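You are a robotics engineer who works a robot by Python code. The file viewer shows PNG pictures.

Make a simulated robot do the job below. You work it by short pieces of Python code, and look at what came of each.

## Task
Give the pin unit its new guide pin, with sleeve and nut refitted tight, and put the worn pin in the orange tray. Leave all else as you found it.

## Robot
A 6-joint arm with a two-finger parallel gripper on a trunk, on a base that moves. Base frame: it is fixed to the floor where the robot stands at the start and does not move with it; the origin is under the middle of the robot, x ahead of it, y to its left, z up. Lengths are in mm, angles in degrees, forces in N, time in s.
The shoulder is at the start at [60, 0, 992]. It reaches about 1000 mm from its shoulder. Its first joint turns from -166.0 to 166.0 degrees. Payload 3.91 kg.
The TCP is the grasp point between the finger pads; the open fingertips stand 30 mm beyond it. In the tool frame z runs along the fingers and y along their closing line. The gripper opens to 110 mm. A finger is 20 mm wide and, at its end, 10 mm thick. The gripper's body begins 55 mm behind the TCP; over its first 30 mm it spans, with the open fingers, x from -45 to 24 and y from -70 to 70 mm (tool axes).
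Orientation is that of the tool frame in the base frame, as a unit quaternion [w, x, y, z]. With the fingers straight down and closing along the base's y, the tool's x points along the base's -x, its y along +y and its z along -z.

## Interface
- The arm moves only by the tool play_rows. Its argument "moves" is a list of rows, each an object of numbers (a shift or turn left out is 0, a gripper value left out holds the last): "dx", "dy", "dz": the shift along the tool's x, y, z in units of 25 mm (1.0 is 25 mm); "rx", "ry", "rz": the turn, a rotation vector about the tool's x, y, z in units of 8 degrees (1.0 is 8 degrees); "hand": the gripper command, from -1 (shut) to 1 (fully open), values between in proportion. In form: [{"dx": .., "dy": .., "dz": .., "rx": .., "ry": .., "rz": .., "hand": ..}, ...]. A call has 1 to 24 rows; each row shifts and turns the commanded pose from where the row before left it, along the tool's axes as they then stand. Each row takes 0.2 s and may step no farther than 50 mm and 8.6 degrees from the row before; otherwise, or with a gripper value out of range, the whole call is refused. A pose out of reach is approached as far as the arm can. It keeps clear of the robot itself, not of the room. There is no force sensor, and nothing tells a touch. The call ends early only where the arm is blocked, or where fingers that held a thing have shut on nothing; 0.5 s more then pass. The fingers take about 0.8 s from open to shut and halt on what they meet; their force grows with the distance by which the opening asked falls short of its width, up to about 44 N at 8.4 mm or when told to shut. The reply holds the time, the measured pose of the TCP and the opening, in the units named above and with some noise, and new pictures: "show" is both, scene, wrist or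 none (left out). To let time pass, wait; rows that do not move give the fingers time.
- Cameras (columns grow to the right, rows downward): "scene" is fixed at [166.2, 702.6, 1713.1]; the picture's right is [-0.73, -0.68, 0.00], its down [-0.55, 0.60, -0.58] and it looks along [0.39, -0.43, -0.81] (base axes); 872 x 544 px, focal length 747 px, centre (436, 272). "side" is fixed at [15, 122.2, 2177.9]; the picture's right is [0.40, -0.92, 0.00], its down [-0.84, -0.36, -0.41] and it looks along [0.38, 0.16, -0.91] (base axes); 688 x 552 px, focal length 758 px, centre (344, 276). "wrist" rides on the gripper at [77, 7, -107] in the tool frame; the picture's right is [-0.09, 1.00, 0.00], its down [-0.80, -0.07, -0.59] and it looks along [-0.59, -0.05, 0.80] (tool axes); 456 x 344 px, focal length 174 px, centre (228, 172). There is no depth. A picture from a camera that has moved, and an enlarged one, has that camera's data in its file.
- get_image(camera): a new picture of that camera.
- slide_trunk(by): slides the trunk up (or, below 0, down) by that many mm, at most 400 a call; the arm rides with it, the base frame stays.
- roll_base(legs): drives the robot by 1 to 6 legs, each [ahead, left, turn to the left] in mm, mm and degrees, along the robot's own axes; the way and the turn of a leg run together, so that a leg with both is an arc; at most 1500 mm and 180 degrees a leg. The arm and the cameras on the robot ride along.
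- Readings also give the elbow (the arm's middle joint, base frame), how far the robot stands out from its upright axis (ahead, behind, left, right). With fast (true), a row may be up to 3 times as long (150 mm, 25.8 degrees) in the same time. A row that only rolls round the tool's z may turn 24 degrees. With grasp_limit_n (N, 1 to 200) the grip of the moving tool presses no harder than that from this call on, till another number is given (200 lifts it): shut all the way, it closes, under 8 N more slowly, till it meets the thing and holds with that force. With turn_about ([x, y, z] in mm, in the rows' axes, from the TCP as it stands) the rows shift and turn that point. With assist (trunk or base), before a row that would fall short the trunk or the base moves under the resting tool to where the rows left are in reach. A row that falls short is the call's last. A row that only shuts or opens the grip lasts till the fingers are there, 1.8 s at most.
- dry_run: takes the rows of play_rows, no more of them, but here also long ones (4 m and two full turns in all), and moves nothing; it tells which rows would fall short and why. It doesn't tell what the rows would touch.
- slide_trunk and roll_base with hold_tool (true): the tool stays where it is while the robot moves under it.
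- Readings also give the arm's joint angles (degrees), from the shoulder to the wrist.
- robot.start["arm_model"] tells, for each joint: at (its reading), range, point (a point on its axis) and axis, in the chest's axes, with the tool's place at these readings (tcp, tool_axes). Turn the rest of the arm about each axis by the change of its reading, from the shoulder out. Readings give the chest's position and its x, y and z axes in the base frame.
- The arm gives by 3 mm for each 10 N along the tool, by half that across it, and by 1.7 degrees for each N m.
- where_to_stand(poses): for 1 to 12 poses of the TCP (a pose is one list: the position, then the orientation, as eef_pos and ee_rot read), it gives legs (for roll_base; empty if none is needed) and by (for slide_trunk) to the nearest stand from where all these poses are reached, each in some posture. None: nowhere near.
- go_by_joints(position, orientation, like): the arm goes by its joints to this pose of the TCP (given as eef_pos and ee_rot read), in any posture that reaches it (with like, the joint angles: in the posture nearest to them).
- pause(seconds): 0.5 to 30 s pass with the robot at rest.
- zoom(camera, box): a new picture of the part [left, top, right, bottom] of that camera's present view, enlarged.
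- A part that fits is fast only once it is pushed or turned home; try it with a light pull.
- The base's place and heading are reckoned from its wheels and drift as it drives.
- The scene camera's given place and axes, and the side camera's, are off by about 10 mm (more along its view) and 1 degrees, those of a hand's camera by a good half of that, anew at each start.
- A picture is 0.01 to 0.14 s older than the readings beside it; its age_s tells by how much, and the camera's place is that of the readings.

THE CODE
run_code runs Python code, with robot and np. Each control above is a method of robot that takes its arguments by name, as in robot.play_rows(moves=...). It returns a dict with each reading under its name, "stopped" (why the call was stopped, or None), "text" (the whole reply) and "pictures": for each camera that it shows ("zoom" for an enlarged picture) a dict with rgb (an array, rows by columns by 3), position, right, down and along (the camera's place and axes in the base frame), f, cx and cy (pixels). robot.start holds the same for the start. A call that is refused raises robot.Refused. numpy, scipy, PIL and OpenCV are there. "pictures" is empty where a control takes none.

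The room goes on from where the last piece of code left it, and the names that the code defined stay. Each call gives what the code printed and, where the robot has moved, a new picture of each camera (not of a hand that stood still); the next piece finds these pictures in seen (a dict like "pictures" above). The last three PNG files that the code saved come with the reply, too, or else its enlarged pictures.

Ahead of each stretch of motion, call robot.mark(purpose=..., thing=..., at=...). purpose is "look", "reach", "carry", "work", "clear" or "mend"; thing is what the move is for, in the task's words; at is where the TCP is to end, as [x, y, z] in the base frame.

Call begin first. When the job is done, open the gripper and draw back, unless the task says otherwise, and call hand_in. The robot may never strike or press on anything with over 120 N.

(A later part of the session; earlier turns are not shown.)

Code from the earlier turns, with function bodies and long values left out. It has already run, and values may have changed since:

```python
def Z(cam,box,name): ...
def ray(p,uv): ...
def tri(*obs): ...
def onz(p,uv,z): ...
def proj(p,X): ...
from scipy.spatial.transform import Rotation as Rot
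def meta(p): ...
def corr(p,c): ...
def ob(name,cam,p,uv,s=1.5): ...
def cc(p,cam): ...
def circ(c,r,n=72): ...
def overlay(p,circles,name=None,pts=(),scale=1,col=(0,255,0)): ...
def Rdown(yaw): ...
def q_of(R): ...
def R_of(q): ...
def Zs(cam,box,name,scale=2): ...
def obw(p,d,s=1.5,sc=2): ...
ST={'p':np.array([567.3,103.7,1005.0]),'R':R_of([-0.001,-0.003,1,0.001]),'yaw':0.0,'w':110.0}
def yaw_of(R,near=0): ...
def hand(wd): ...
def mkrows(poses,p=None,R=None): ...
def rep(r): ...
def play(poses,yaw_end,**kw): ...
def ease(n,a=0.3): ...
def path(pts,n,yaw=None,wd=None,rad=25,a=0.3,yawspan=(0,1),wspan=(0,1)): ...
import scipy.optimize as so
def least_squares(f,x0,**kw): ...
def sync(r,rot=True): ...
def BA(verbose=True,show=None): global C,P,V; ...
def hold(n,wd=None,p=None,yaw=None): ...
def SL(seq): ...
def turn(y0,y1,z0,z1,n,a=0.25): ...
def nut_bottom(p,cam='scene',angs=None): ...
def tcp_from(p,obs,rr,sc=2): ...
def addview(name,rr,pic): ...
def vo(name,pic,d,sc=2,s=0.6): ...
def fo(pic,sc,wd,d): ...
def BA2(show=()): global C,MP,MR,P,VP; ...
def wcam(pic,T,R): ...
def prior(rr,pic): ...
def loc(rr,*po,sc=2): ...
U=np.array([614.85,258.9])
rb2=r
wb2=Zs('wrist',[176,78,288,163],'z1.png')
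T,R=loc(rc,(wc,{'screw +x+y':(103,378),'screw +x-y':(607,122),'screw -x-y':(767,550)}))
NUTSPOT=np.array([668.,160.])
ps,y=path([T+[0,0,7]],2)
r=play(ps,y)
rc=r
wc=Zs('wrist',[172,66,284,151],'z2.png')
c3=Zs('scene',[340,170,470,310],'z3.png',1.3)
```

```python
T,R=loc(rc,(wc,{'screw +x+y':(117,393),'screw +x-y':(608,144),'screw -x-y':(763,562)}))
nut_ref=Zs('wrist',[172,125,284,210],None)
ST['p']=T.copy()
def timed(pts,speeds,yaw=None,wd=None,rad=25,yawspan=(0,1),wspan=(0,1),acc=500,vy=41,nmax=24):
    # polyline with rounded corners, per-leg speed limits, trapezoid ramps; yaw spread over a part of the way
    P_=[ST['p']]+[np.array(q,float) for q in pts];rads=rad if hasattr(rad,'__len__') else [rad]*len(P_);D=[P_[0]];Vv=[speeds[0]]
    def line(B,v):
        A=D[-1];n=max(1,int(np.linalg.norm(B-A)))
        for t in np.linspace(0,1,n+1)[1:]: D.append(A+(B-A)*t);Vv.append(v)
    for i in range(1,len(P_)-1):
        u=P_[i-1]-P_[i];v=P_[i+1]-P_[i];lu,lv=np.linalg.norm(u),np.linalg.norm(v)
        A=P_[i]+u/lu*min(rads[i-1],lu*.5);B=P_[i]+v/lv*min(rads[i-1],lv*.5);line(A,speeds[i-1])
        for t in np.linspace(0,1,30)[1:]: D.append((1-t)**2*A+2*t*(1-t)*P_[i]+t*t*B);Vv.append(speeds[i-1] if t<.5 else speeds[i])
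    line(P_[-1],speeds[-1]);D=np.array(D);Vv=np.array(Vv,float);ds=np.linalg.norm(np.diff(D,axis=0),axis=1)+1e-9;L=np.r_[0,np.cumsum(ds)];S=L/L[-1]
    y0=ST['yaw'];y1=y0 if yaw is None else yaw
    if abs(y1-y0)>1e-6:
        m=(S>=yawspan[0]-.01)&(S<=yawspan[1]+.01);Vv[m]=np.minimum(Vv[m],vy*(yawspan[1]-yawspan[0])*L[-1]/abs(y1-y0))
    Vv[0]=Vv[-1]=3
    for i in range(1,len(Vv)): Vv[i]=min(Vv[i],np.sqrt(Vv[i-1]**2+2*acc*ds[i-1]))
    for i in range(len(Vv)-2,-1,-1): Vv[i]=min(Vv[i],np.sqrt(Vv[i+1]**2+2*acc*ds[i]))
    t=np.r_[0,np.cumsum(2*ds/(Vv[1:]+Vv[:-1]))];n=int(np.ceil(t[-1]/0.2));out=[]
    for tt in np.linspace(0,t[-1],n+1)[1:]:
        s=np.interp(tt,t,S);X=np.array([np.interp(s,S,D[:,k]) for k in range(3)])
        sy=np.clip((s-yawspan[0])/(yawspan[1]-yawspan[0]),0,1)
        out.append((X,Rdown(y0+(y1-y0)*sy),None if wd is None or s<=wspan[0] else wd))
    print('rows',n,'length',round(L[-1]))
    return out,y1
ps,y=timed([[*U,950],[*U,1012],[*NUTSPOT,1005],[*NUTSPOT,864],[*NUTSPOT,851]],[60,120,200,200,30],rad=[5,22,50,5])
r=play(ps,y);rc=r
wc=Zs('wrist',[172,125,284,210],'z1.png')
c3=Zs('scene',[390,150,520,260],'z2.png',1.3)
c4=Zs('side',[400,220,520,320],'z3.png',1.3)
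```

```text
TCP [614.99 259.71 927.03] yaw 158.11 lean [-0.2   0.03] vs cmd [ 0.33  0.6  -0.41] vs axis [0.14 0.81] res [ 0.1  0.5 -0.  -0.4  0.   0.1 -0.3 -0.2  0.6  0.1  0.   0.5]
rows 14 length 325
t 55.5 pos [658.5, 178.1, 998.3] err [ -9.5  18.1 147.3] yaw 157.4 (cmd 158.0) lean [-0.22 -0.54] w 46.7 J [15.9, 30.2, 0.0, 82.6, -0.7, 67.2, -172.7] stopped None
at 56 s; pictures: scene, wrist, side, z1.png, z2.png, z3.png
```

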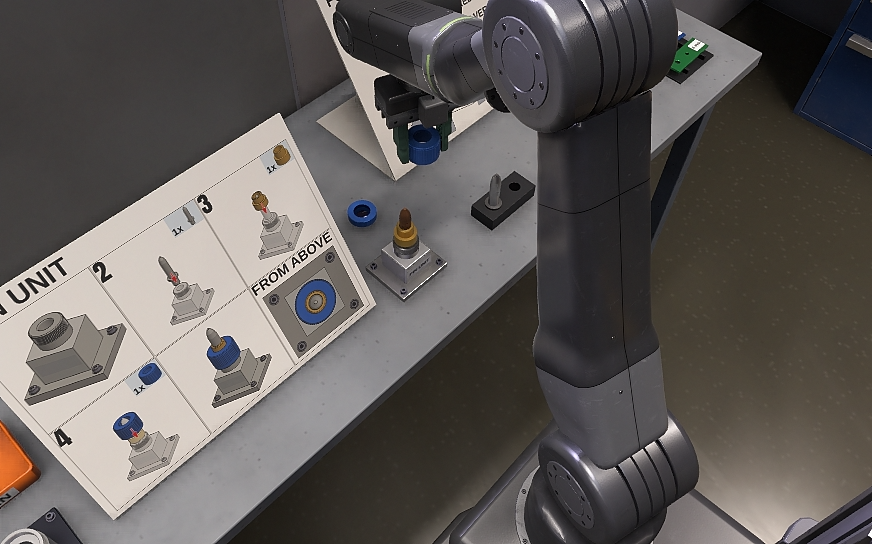

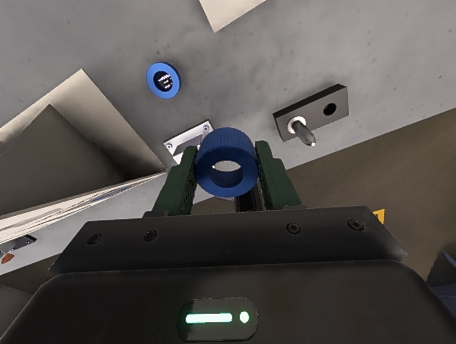

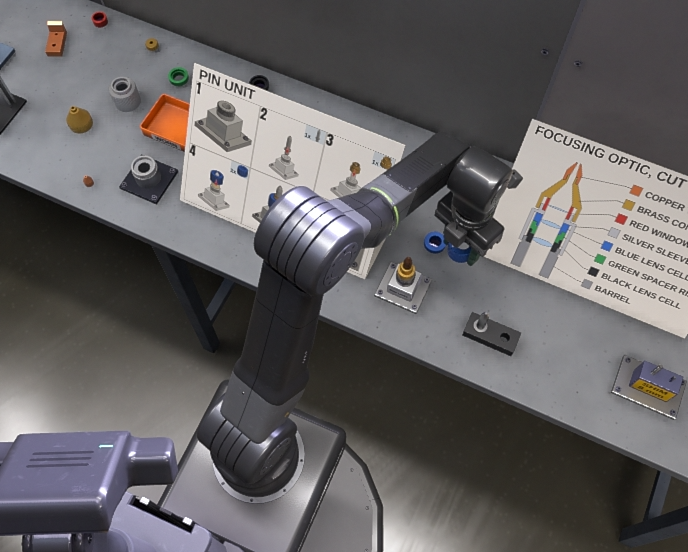

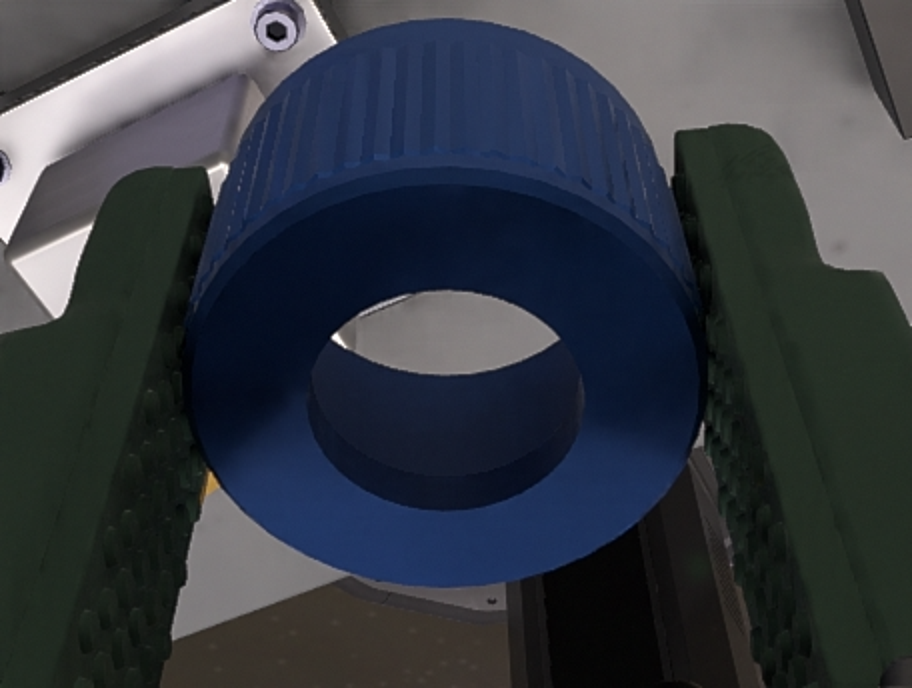

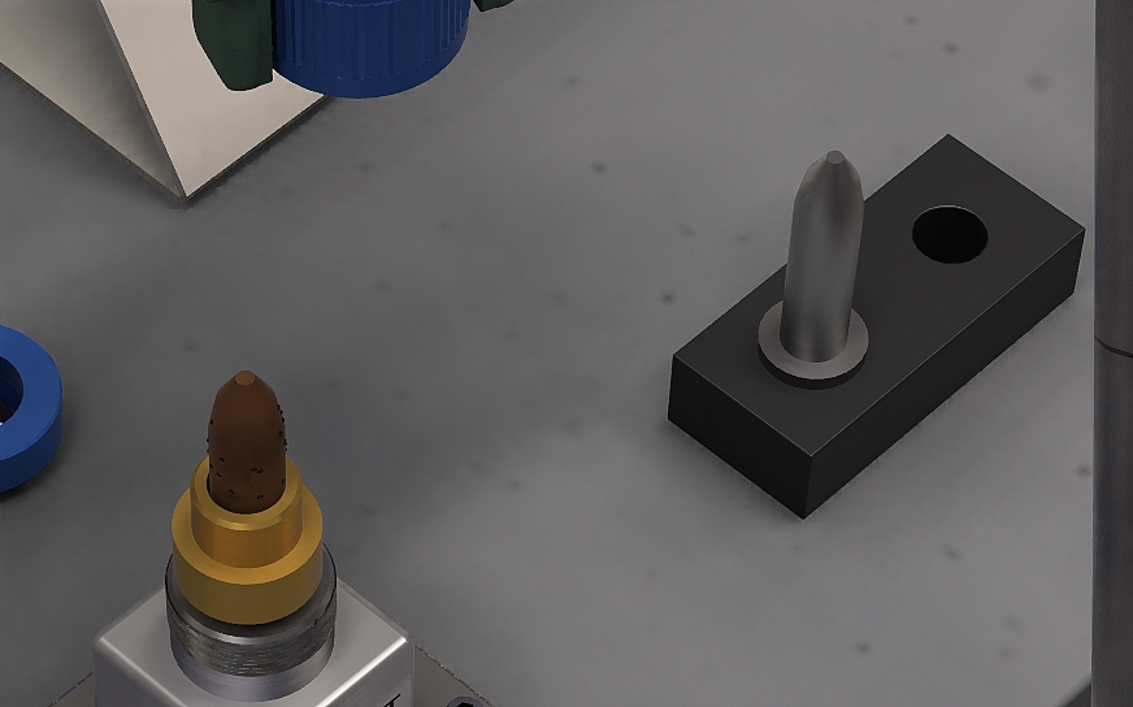

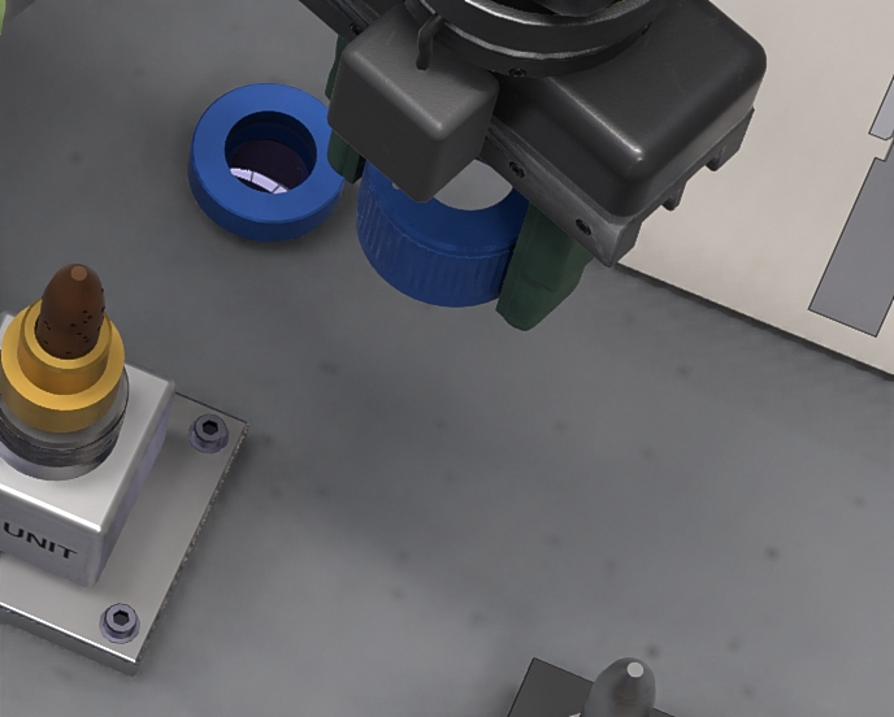

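```python
print(r['text'])
BS=[333,196,478,287];BD=[348,240,463,332]
ref_sl_sc=Zs('scene',BS,None);ref_sl_sd=Zs('side',BD,None)
cs=[([*U,921.3],11),([*U,906.5],15.5),([*U,891],15.5),([*U,890],17.5)]
overlay(cc(ref_sl_sc,'scene'),cs,'z2.png',pts=[P['worn tip']],scale=1.5);overlay(cc(ref_sl_sd,'side'),cs,'z3.png',pts=[P['worn tip']],scale=1.5)
def play(poses,yaw_end,**kw):
    rows=mkrows(poses)
    d=robot.dry_run(moves=rows)['text']
    if 'every row is in reach' not in d: raise RuntimeError(d)
    r=robot.play_rows(moves=rows,**kw)
    ST['p']=np.array(poses[-1][0],float);ST['R']=poses[-1][1];ST['yaw']=yaw_end
    for q in poses:
        if q[2] is not None: ST['w']=q[2]
    rep(r);return r
T,R=prior(r,wc);print(T,yaw_of(R),np.degrees(R.apply([0,0,1])[:2]))
print([ (p[0].round(1).tolist()) for p in ps])
```

```text
time_s: 55.5
eef_pos: [658.5, 178.1, 998.3]
ee_rot: [0.005, 0.981, -0.196, -0.001]
grip_width: 46.7
joint angles: [15.9, 30.2, 0.0, 82.6, -0.7, 67.2, -172.7]
elbow: [375.1, 325.9, 1389.3]
out of reach, approached as far as the arm can: row 8 (row 8: joint 6 at its end (1 is at the shoulder); short by 29.0 mm and 1.0 degrees)
joints allow a turn about the tool's z of: [340.0, 0.0]
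trunk travel left (down, up): [-407.0, 133.0]
robot x, y, heading: [148.5, 377.9, 0.7]
stands out: [606.0, 280.0, 280.0, 280.0]
chest position: [148.1, 370.9, 990.8]
chest axes: [[1.0, 0.0064, -0.0009], [-0.0064, 1.0, 0.0004], [0.0009, -0.0004, 1.0]]
[659.00944484 178.82950876 998.92369867] 157.47407938567096 [-0.23415368 -0.53836406]
[[614.9, 259.4, 935.5], [614.9, 259.0, 947.2], [614.8, 258.9, 964.4], [614.8, 258.9, 987.8], [619.0, 251.2, 1008.4], [635.4, 220.6, 1009.3], [653.7, 186.6, 1004.4], [666.4, 163.0, 977.9], [668.0, 160.0, 939.2], [668.0, 160.0, 900.2], [668.0, 160.0, 872.0], [668.0, 160.0, 861.9], [668.0, 160.0, 856.0], [668.0, 160.0, 851.0]]
at 56 s; pictures: z2.png, z3.png
```

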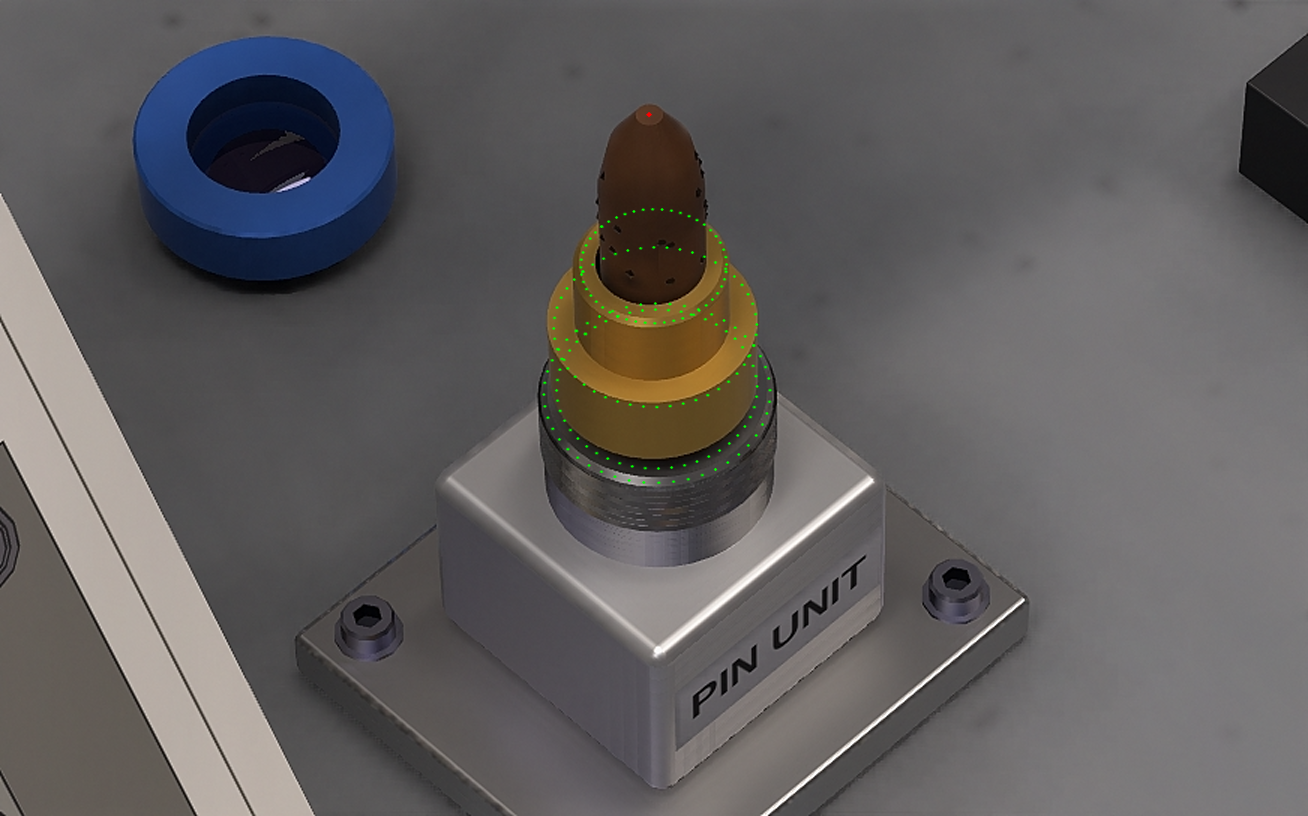

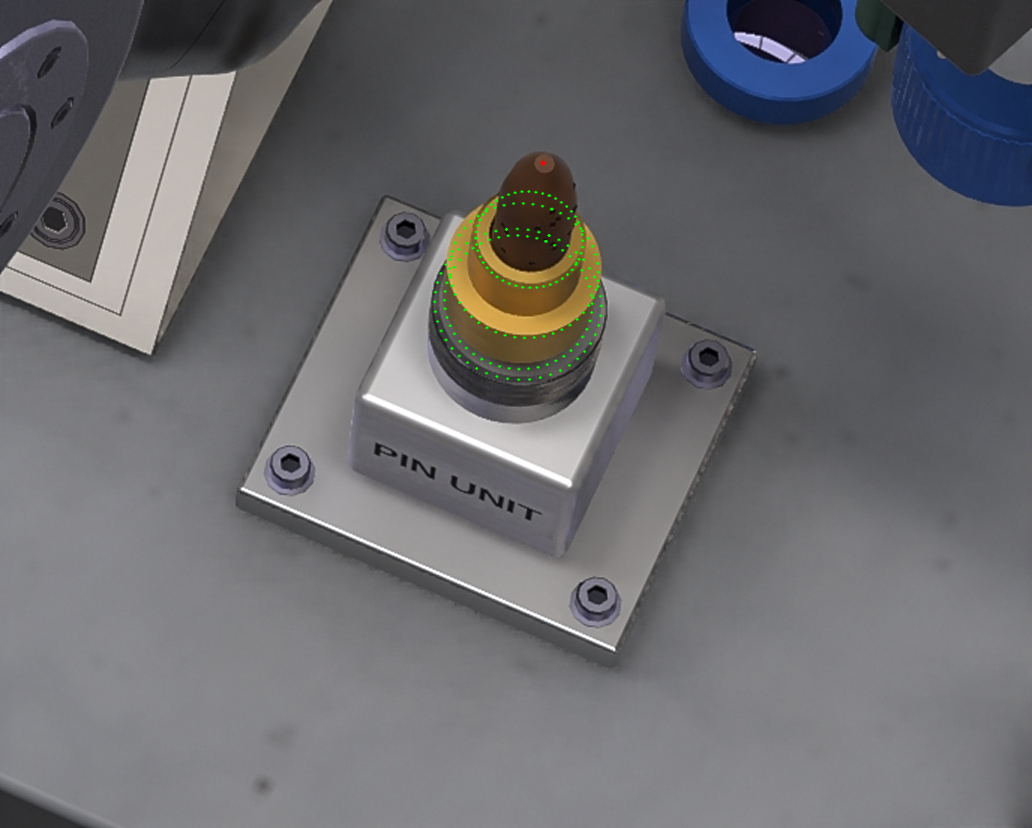

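```python
ST['p']=T.copy();ST['R']=R;ST['yaw']=yaw_of(R,158)
ps,y=timed([[*NUTSPOT,975],[*NUTSPOT,876]],[150,200],yaw=146,yawspan=(0,0.4),rad=20)
r=play(ps,y);rc=r
wc=Zs('wrist',[0,0,456,344],'z1.png')
c3=Zs('scene',[390,150,520,260],'z2.png',1.3)
c4=Zs('side',[400,220,520,320],'z3.png',1.3)
print(prior(r,wc)[0])
```

```text
rows 6 length 129
t 57.1 pos [665.1, 162.0, 872.5] err [-2.9  2.  -3.5] yaw 146.2 (cmd 146.0) lean [ 0.3  -0.21] w 46.7 J [17.6, 41.9, 0.0, 87.5, -0.3, 50.2, -163.2] stopped None
[665.95970266 162.51544239 872.61236307]
at 57 s; pictures: scene, wrist, side, z1.png, z2.png, z3.png
```

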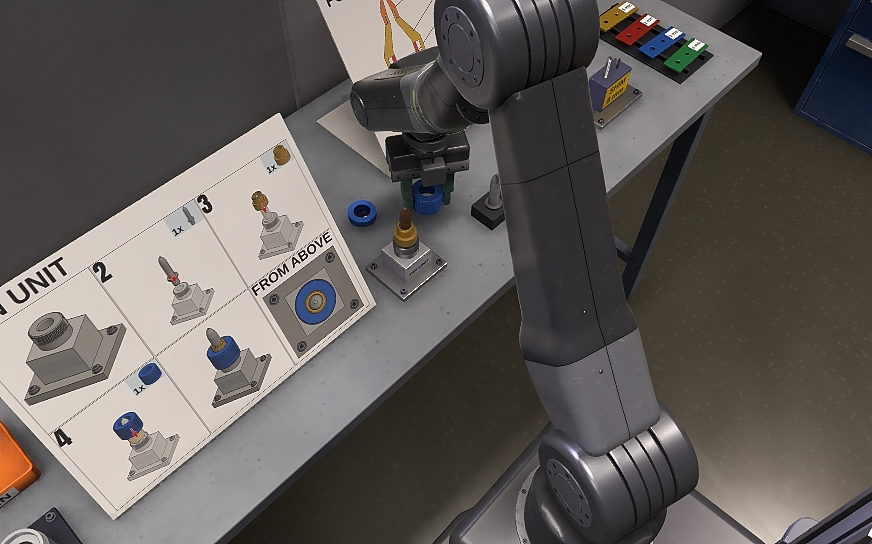

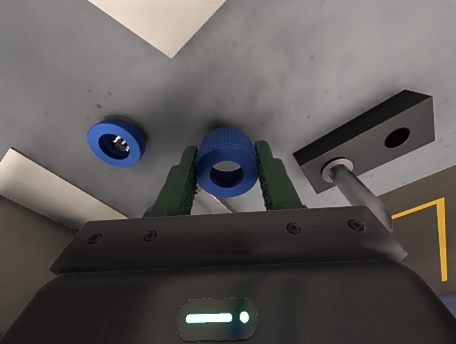

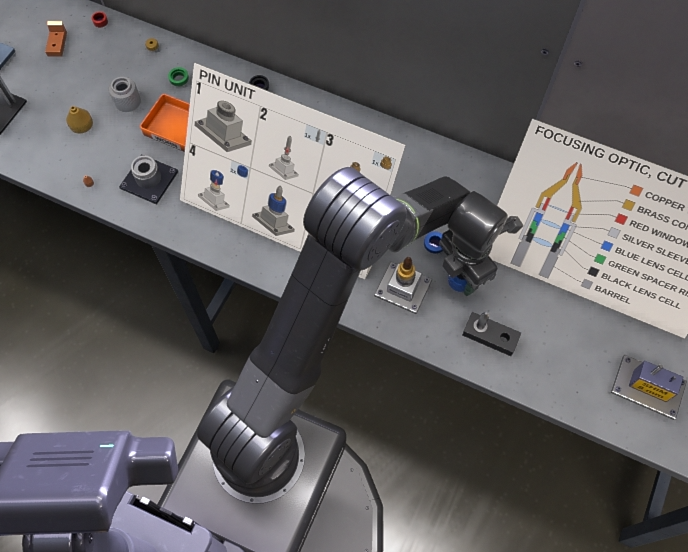

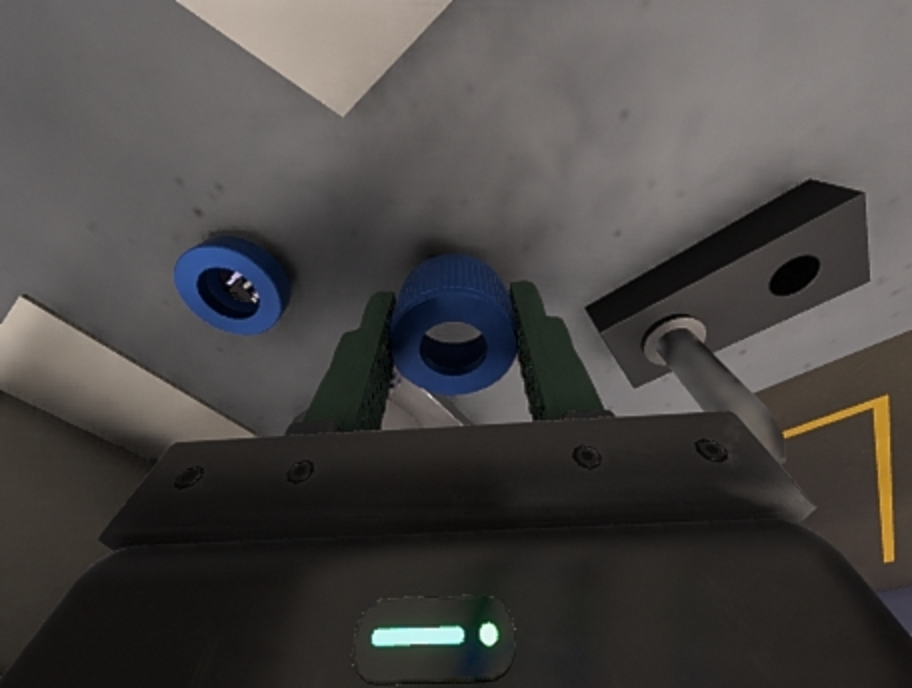

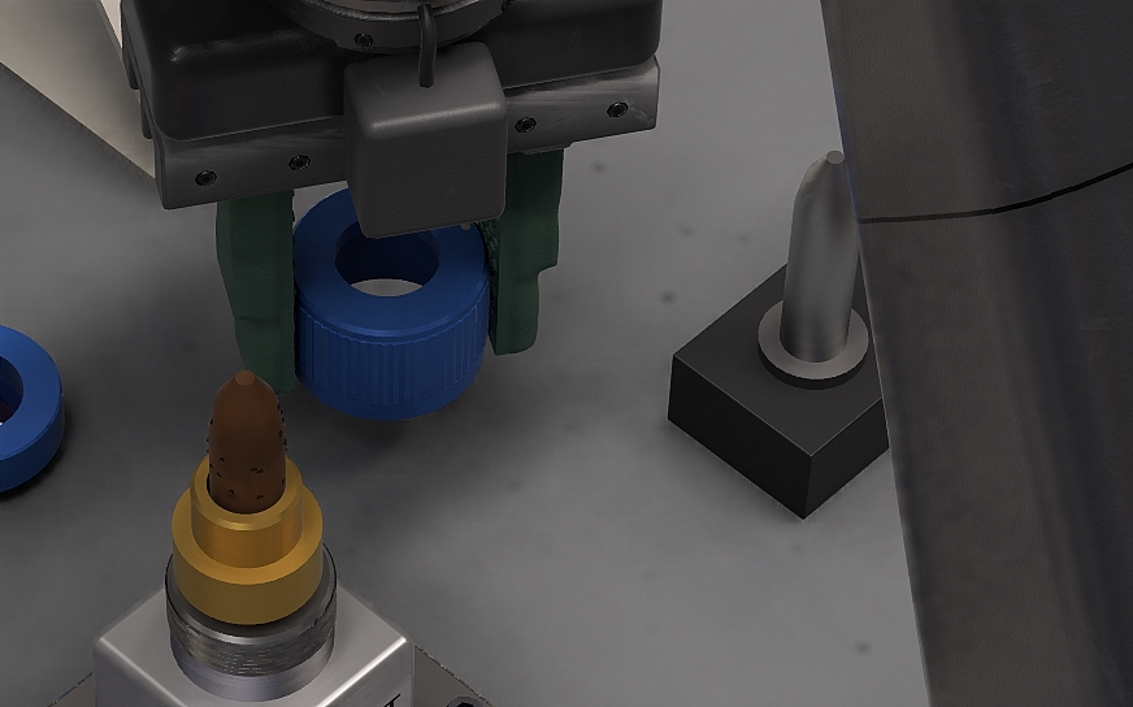

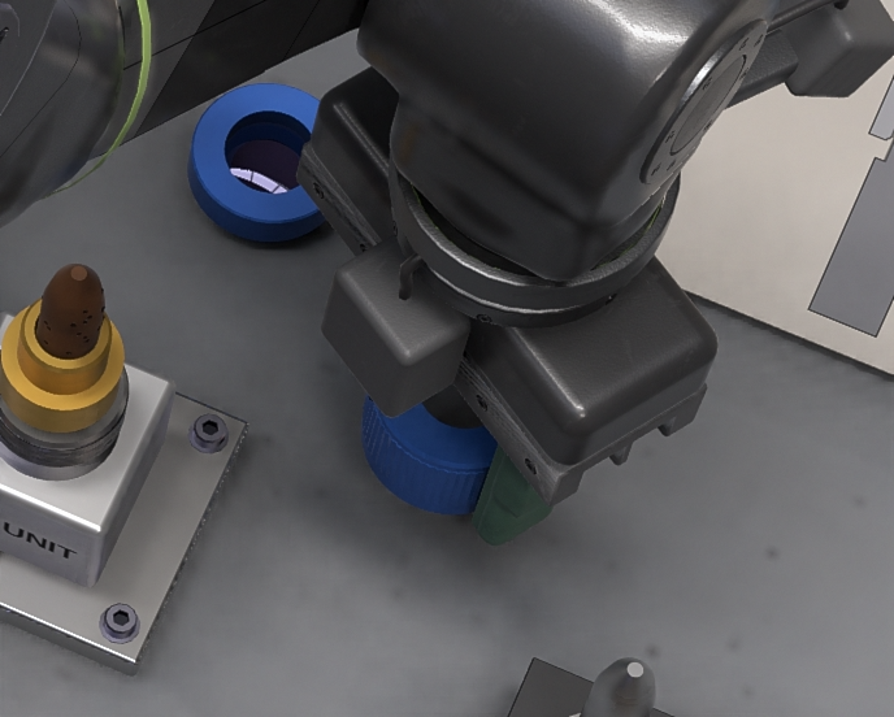

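```python
T,R=loc(rc,(wc,{'h +x-y':(864,192),'h -x-y':(870,283),'h -x+y':(635,388),'h +x+y':(601,332)}))
ST['p']=T.copy();ST['R']=Rot.concatenate([R,ST['R']]).mean()
NUTSPOT=T[:2].copy()
ps,y=timed([[*NUTSPOT,858],[*NUTSPOT,851]],[60,20],rad=2)
r=play(ps,y)
wn1=Zs('wrist',[172,125,284,210],None)
robot.mark(purpose='clear',thing='nut',at=[*NUTSPOT,900])
r=play(hold(1,62),y);rc=r
wn2=Zs('wrist',[172,125,284,210],'z1.png')
wn3=Zs('wrist',[286,84,442,202],'z2.png')
```

```text
TCP [665.95 162.09 873.93] yaw 146.25 lean [ 0.26 -0.26] vs cmd [-2.05  2.09 -2.07] vs axis [ 51.1  -96.81] res [ 0.5  0.8  0.3 -1.6  0.2  0.  -0.9  1.1 -0.  -0.5  1.7 -0.4  0.1  0.6]
rows 4 length 23
t 58.2 pos [666.7, 161.8, 850.8] err [ 0.8 -0.3 -0.2] yaw 145.7 (cmd 146.0) lean [-0.19  0.18] w 46.7 J [17.7, 44.3, 0.0, 87.6, 0.0, 48.2, -163.0] stopped None
t 59.0 pos [666.3, 161.5, 851.1] err [ 0.4 -0.6  0.1] yaw 145.7 (cmd 146.0) lean [-0.19  0.18] w 61.8 J [17.7, 44.3, 0.0, 87.6, 0.1, 48.3, -163.0] stopped None
at 59 s; pictures: scene, wrist, side, z1.png, z2.png
```

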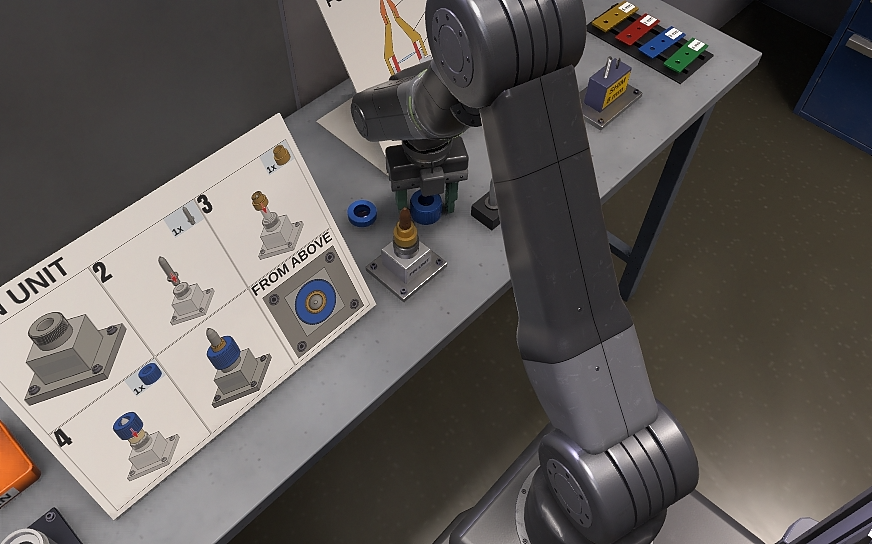

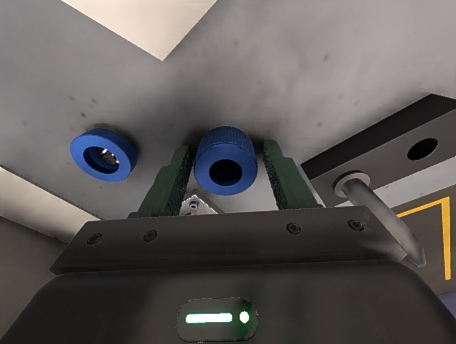

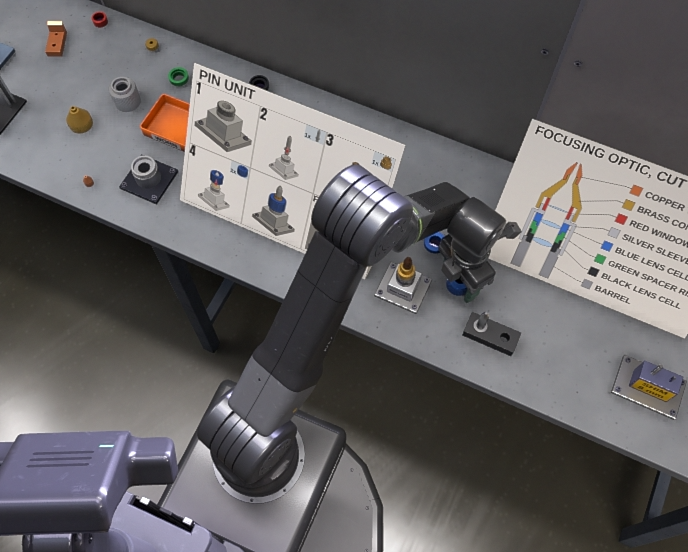

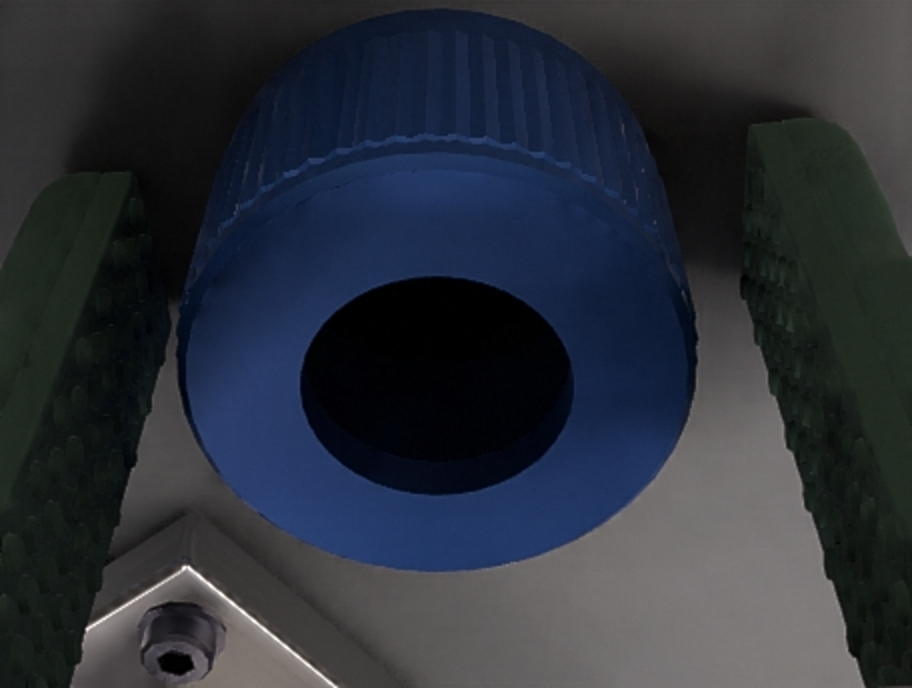

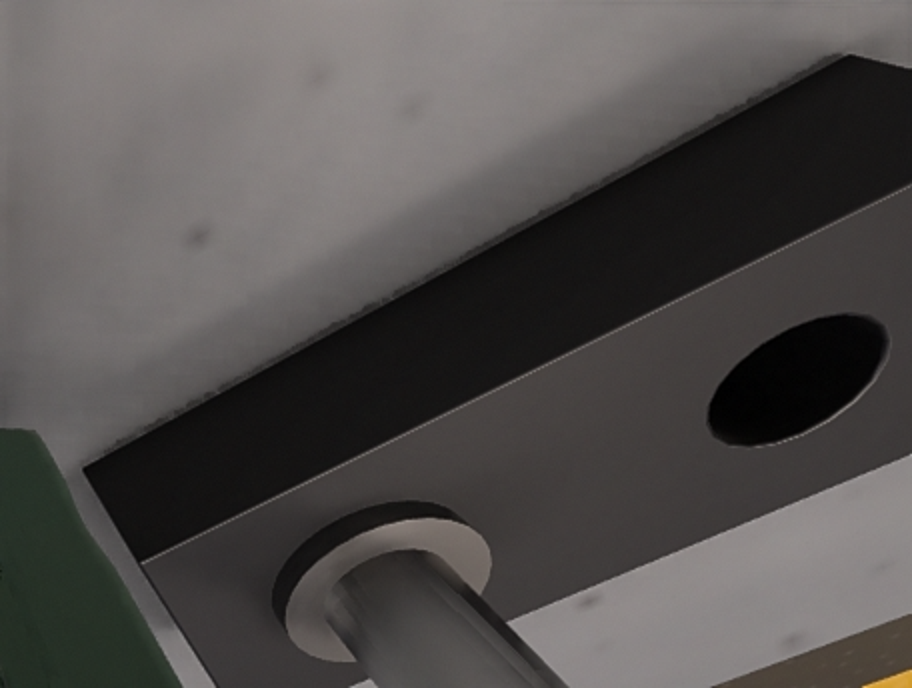

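```python
T,R=loc(rc,(wn2,{'screw +x-y':(175,663)}),(wn3,{'h +x+y':(142,563),'hole':(800,382)}))
def fitc(q,items,x0,sc=2):
    # items: (dz, r, {'l','r','t','b'} extremes); free: centre xyz
    def f(x):
        o=[]
        for dz,rad,e in items:
            uv=np.array([proj(q,X) for X in circ(x+[0,0,dz],rad,181)])*sc
            m={'l':uv[:,0].min(),'r':uv[:,0].max(),'t':uv[:,1].min(),'b':uv[:,1].max()}
            o+=[m[k]-v for k,v in e.items()]
        return np.array(o)
    s=so.least_squares(f,np.array(x0,float));return s.x.round(2),s.fun.round(1)
for rh in (12.3,12.4,12.5):
    print(rh,'held',fitc(wcam(wn2,[0,0,0],Rdown(0)),[(0,rh,dict(l=307,r=584,t=290,b=511))],[0,0,0]),'free',fitc(wcam(wn2,[0,0,0],Rdown(0)),[(0,rh,dict(l=300,r=574,t=276,b=495))],[0,0,0]),
      'world',fitc(wcam(wn2,T,R),[(0,rh,dict(l=300,r=574,t=276,b=495))],T))
NUT_T=T.copy()
ST['p']=T.copy()
robot.mark(purpose='reach',thing='sleeve',at=[*U,925])
ps,y=timed([[*T[:2],1008],[*U,1008],[*U,975]],[160,200,100],yaw=90,wd=52,rad=[35,15],yawspan=(0.36,0.98),wspan=(0.3,1))
r=play(ps,y);rc=r
wc=Zs('wrist',[172,62,284,147],'z1.png')
```

```text
TCP [665.91 162.4  851.79] yaw 145.73 lean [-0.25 -0.02] vs cmd [-0.04  0.31  0.79] vs axis [ 51.06 -96.5 ] res [ 0.6 -0.7 -1.5  1.   0.7 -0.2  0.2  0.1 -0.7 -1.9  0.5  0.2]
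12.3 held (array([-0.56,  0.06,  1.98]), array([-0.3,  0.3,  0.4, -0.4])) free (array([-0.69, -0.7 , -0.15]), array([ 0., -0., -0.,  0.])) world (array([666.92, 162.53, 851.74]), array([-0.1,  0.1,  0.1, -0.1]))
12.4 held (array([0.06, 0.01, 1.18]), array([-0.3,  0.3,  0.4, -0.4])) free (array([-0.08, -0.76, -0.97]), array([ 0., -0., -0.,  0.])) world (array([666.44, 162.93, 850.92]), array([-0.1,  0.1,  0.1, -0.1]))
12.5 held (array([ 0.68, -0.05,  0.38]), array([-0.3,  0.3,  0.4, -0.4])) free (array([ 0.54, -0.82, -1.79]), array([ 0., -0., -0.,  0.])) world (array([665.97, 163.33, 850.1 ]), array([-0.1,  0.1,  0.1, -0.1]))
rows 12 length 280
t 61.9 pos [615.2, 257.0, 976.9] err [ 0.4 -1.9  1.9] yaw 89.7 (cmd 90.0) lean [0.16 0.16] w 51.8 J [7.3, 24.0, 0.0, 95.9, 0.1, 59.9, -96.7] stopped None
at 62 s; pictures: scene, wrist, side, z1.png
```

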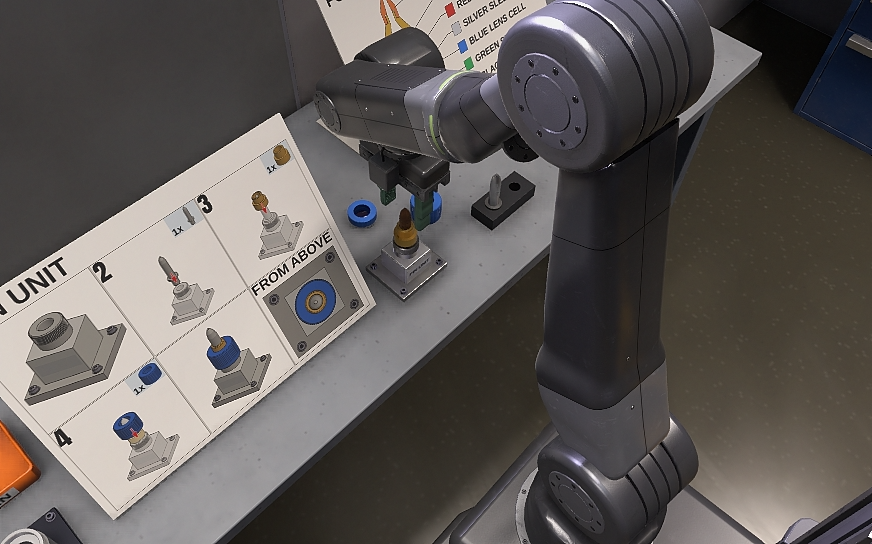

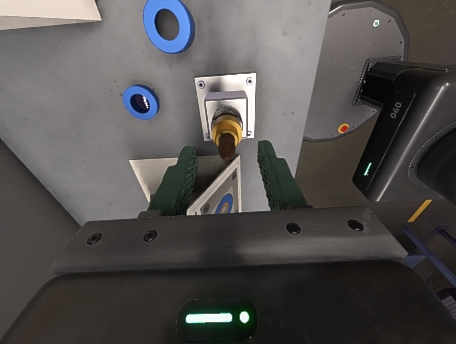

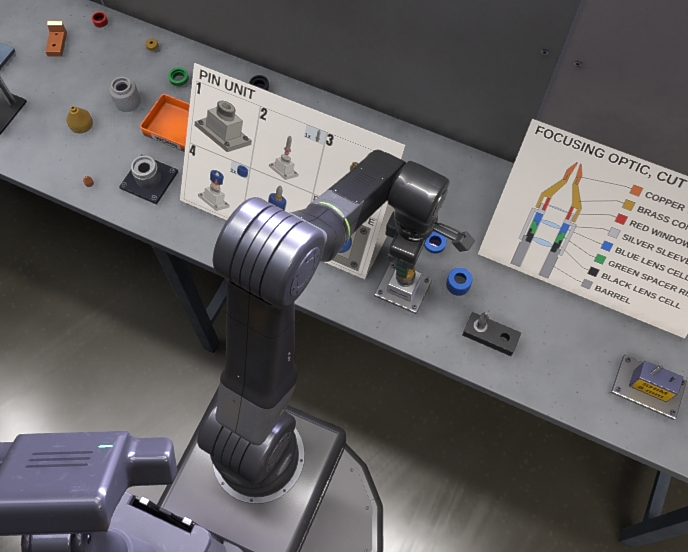

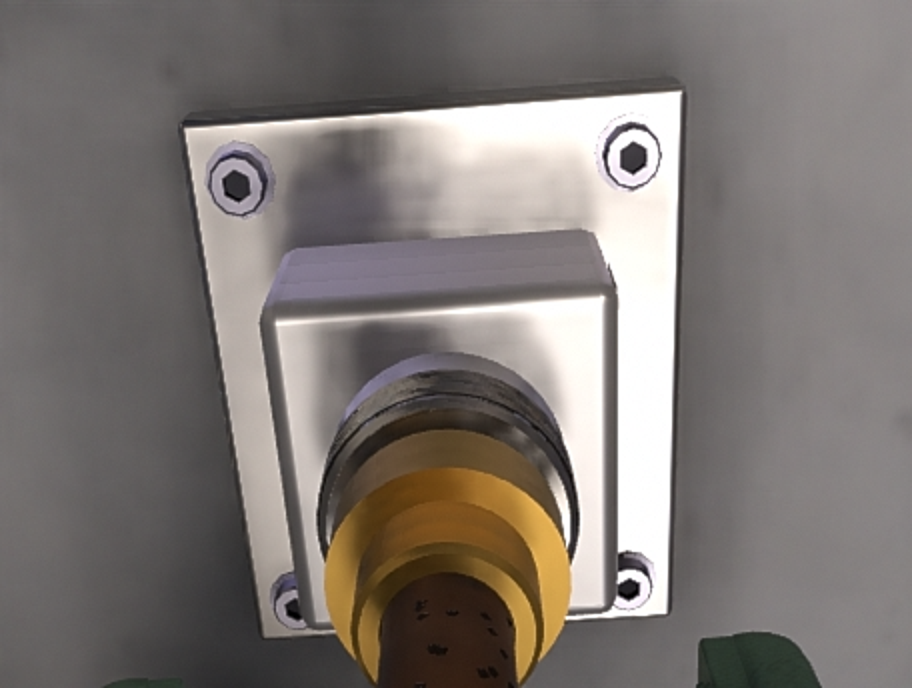

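```python
NUT=np.array([666.4,162.9])
T,R=loc(rc,(wc,{'screw +x-y':(236,187),'screw -x-y':(633,158),'screw -x+y':(630,588)}))
addview('sl_above',rc,wc);vo('sl_above',wc,{'screw +x-y':(236,187),'screw -x-y':(633,158),'screw -x+y':(630,588)},s=.4)
ST['p']=T.copy()
ps,y=timed([[*U,950],[*U,925]],[80,60],rad=10)
r=play(ps,y);rc=r
wc=Zs('wrist',[172,70,284,155],'z1.png')
ws0=Zs('wrist',[188,130,268,190],'z2.png')
```

```text
TCP [614.74 258.28 977.5 ] yaw 89.64 lean [0.14 0.23] vs cmd [-0.11 -0.62  2.5 ] vs axis [-0.11 -0.62] res [ 1.  -0.1 -0.4 -0.7 -0.7  1.1  0.5  0.7  0.1  0.5 -0.  -0.7]
rows 5 length 53
t 63.3 pos [615.1, 258.9, 924.3] err [ 0.2  0.  -0.7] yaw 89.8 (cmd 90.0) lean [0.08 0.08] w 51.8 J [7.1, 29.2, 0.0, 99.1, 0.0, 51.7, -96.5] stopped None
at 63 s; pictures: scene, wrist, side, z1.png, z2.png
```

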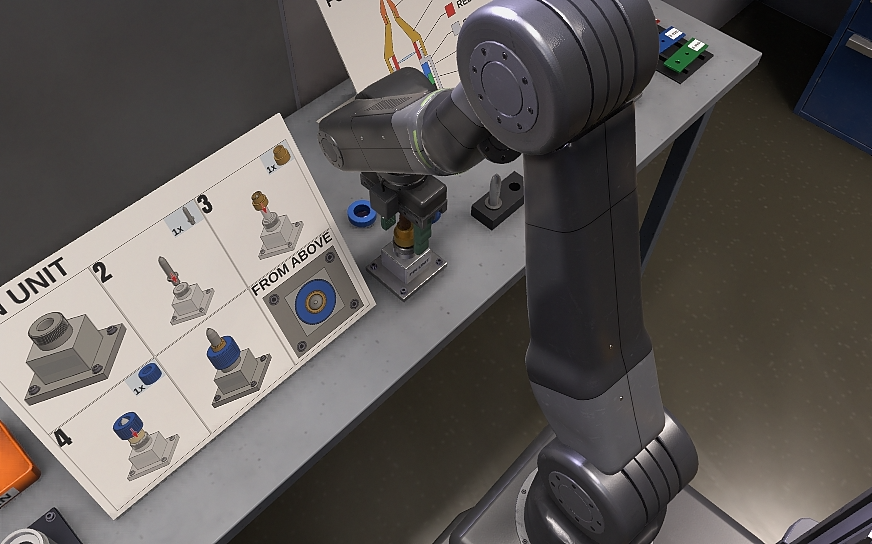

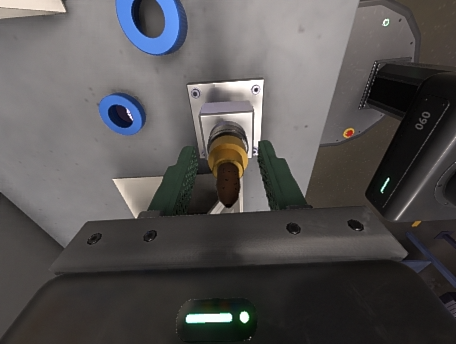

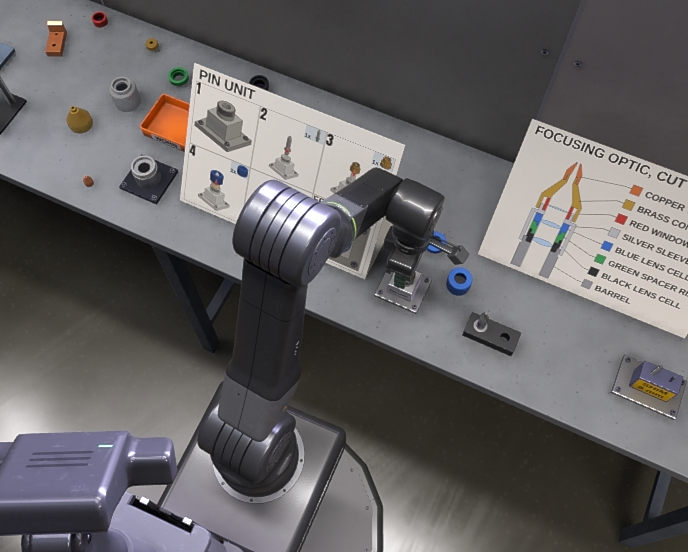

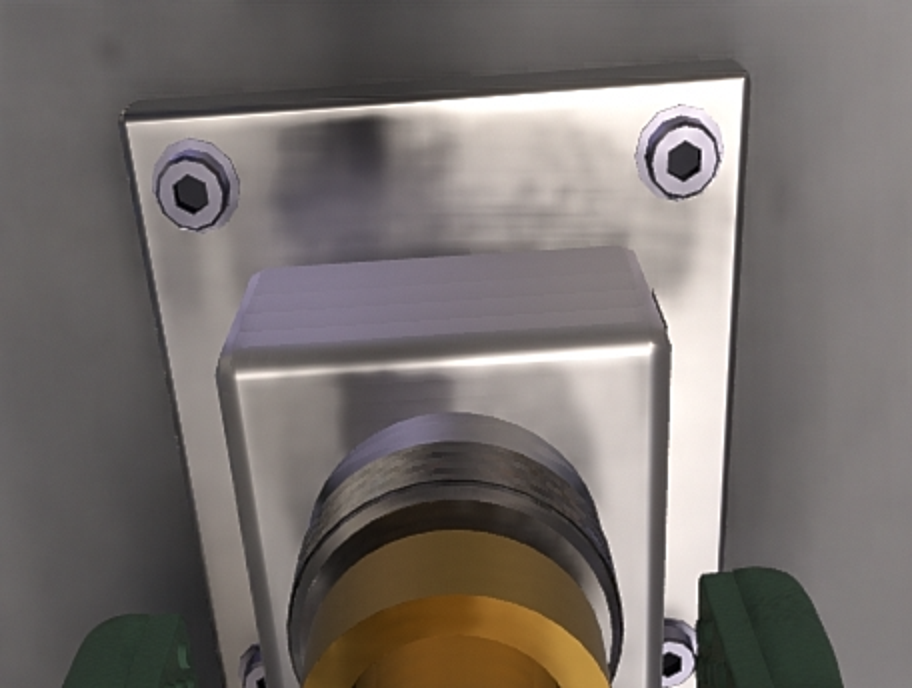

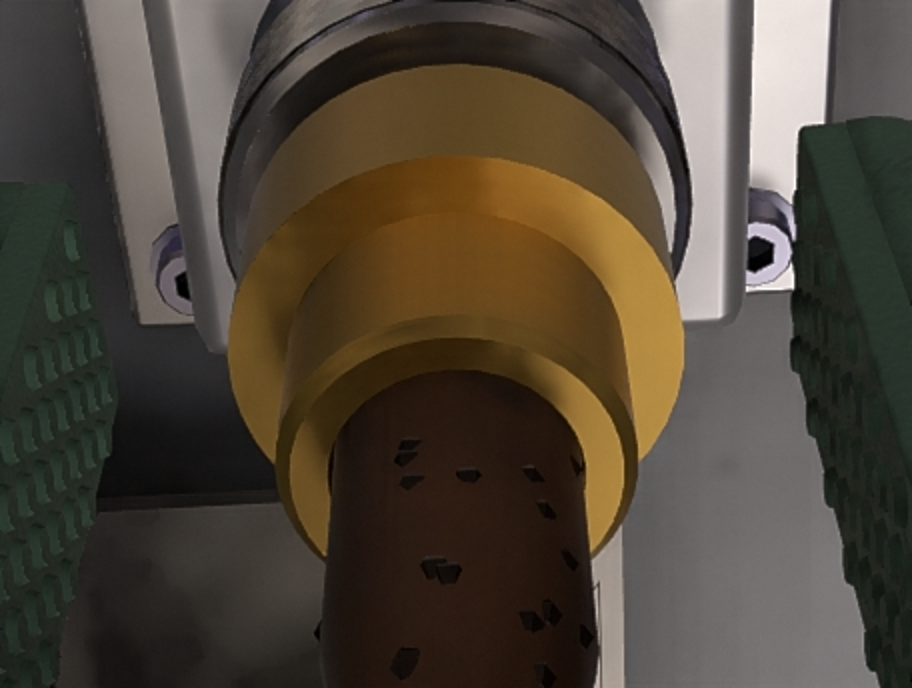

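```python
o={'screw +x-y':(191,195),'screw -x-y':(685,161),'screw -x+y':(672,664)}
T,R=loc(rc,(wc,o));addview('sl',rc,wc);vo('sl',wc,o,s=.4)
for rs in (15.4,15.6,15.8): print(rs,fitc(wcam(ws0,T,R),[(0,rs,dict(l=228,r=684,t=156))],[*U,907]))
ST['p']=T.copy()
r=play([(np.array([*U,925.]),Rdown(90),0)],90,grasp_limit_n=25)
if r['grip_width']>33: r=play(hold(1,0),90)
rg=r;wg=Zs('wrist',[172,70,284,155],'z1.png');ws1=Zs('wrist',[188,130,268,190],None)
SLV=np.array([540.,180.])
robot.mark(purpose='carry',thing='sleeve',at=[*SLV,853])
ps,y=timed([[*U,937]],[30])
r=play(ps,y);rc=r
ws2=Zs('wrist',[188,130,268,190],'z2.png')
c3=Zs('scene',BS,'z3.png',1.3)
```

```text
TCP [615.99 259.58 924.  ] yaw 89.71 lean [0.06 0.1 ] vs cmd [ 1.14  0.68 -1.  ] vs axis [1.14 0.68] res [ 1.   0.4  0.4 -1.1 -1.7  0.8  0.5 -0.3 -0.7  0.2 -0.1 -1.1]
15.4 (array([614.72, 256.23, 912.31]), array([-0., -0.,  0.]))
15.6 (array([614.8 , 257.18, 910.85]), array([-0.,  0.,  0.]))
15.8 (array([614.88, 258.13, 909.39]), array([-0.,  0.,  0.]))
t 64.4 pos [614.6, 258.9, 925.1] err [-0.2  0.   0.1] yaw 89.8 (cmd 90.0) lean [0. 0.] w 31.8 J [7.1, 29.0, 0.0, 99.2, 0.0, 51.9, -96.5] stopped None
rows 3 length 12
t 65.3 pos [613.9, 259.6, 935.6] err [-1.   0.7 -1.4] yaw 89.8 (cmd 90.0) lean [-0.16  0.  ] w 31.2 J [7.0, 28.0, 0.0, 98.6, 0.0, 53.6, -96.4] stopped None
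at 65 s; pictures: scene, wrist, side, z1.png, z2.png, z3.png
```

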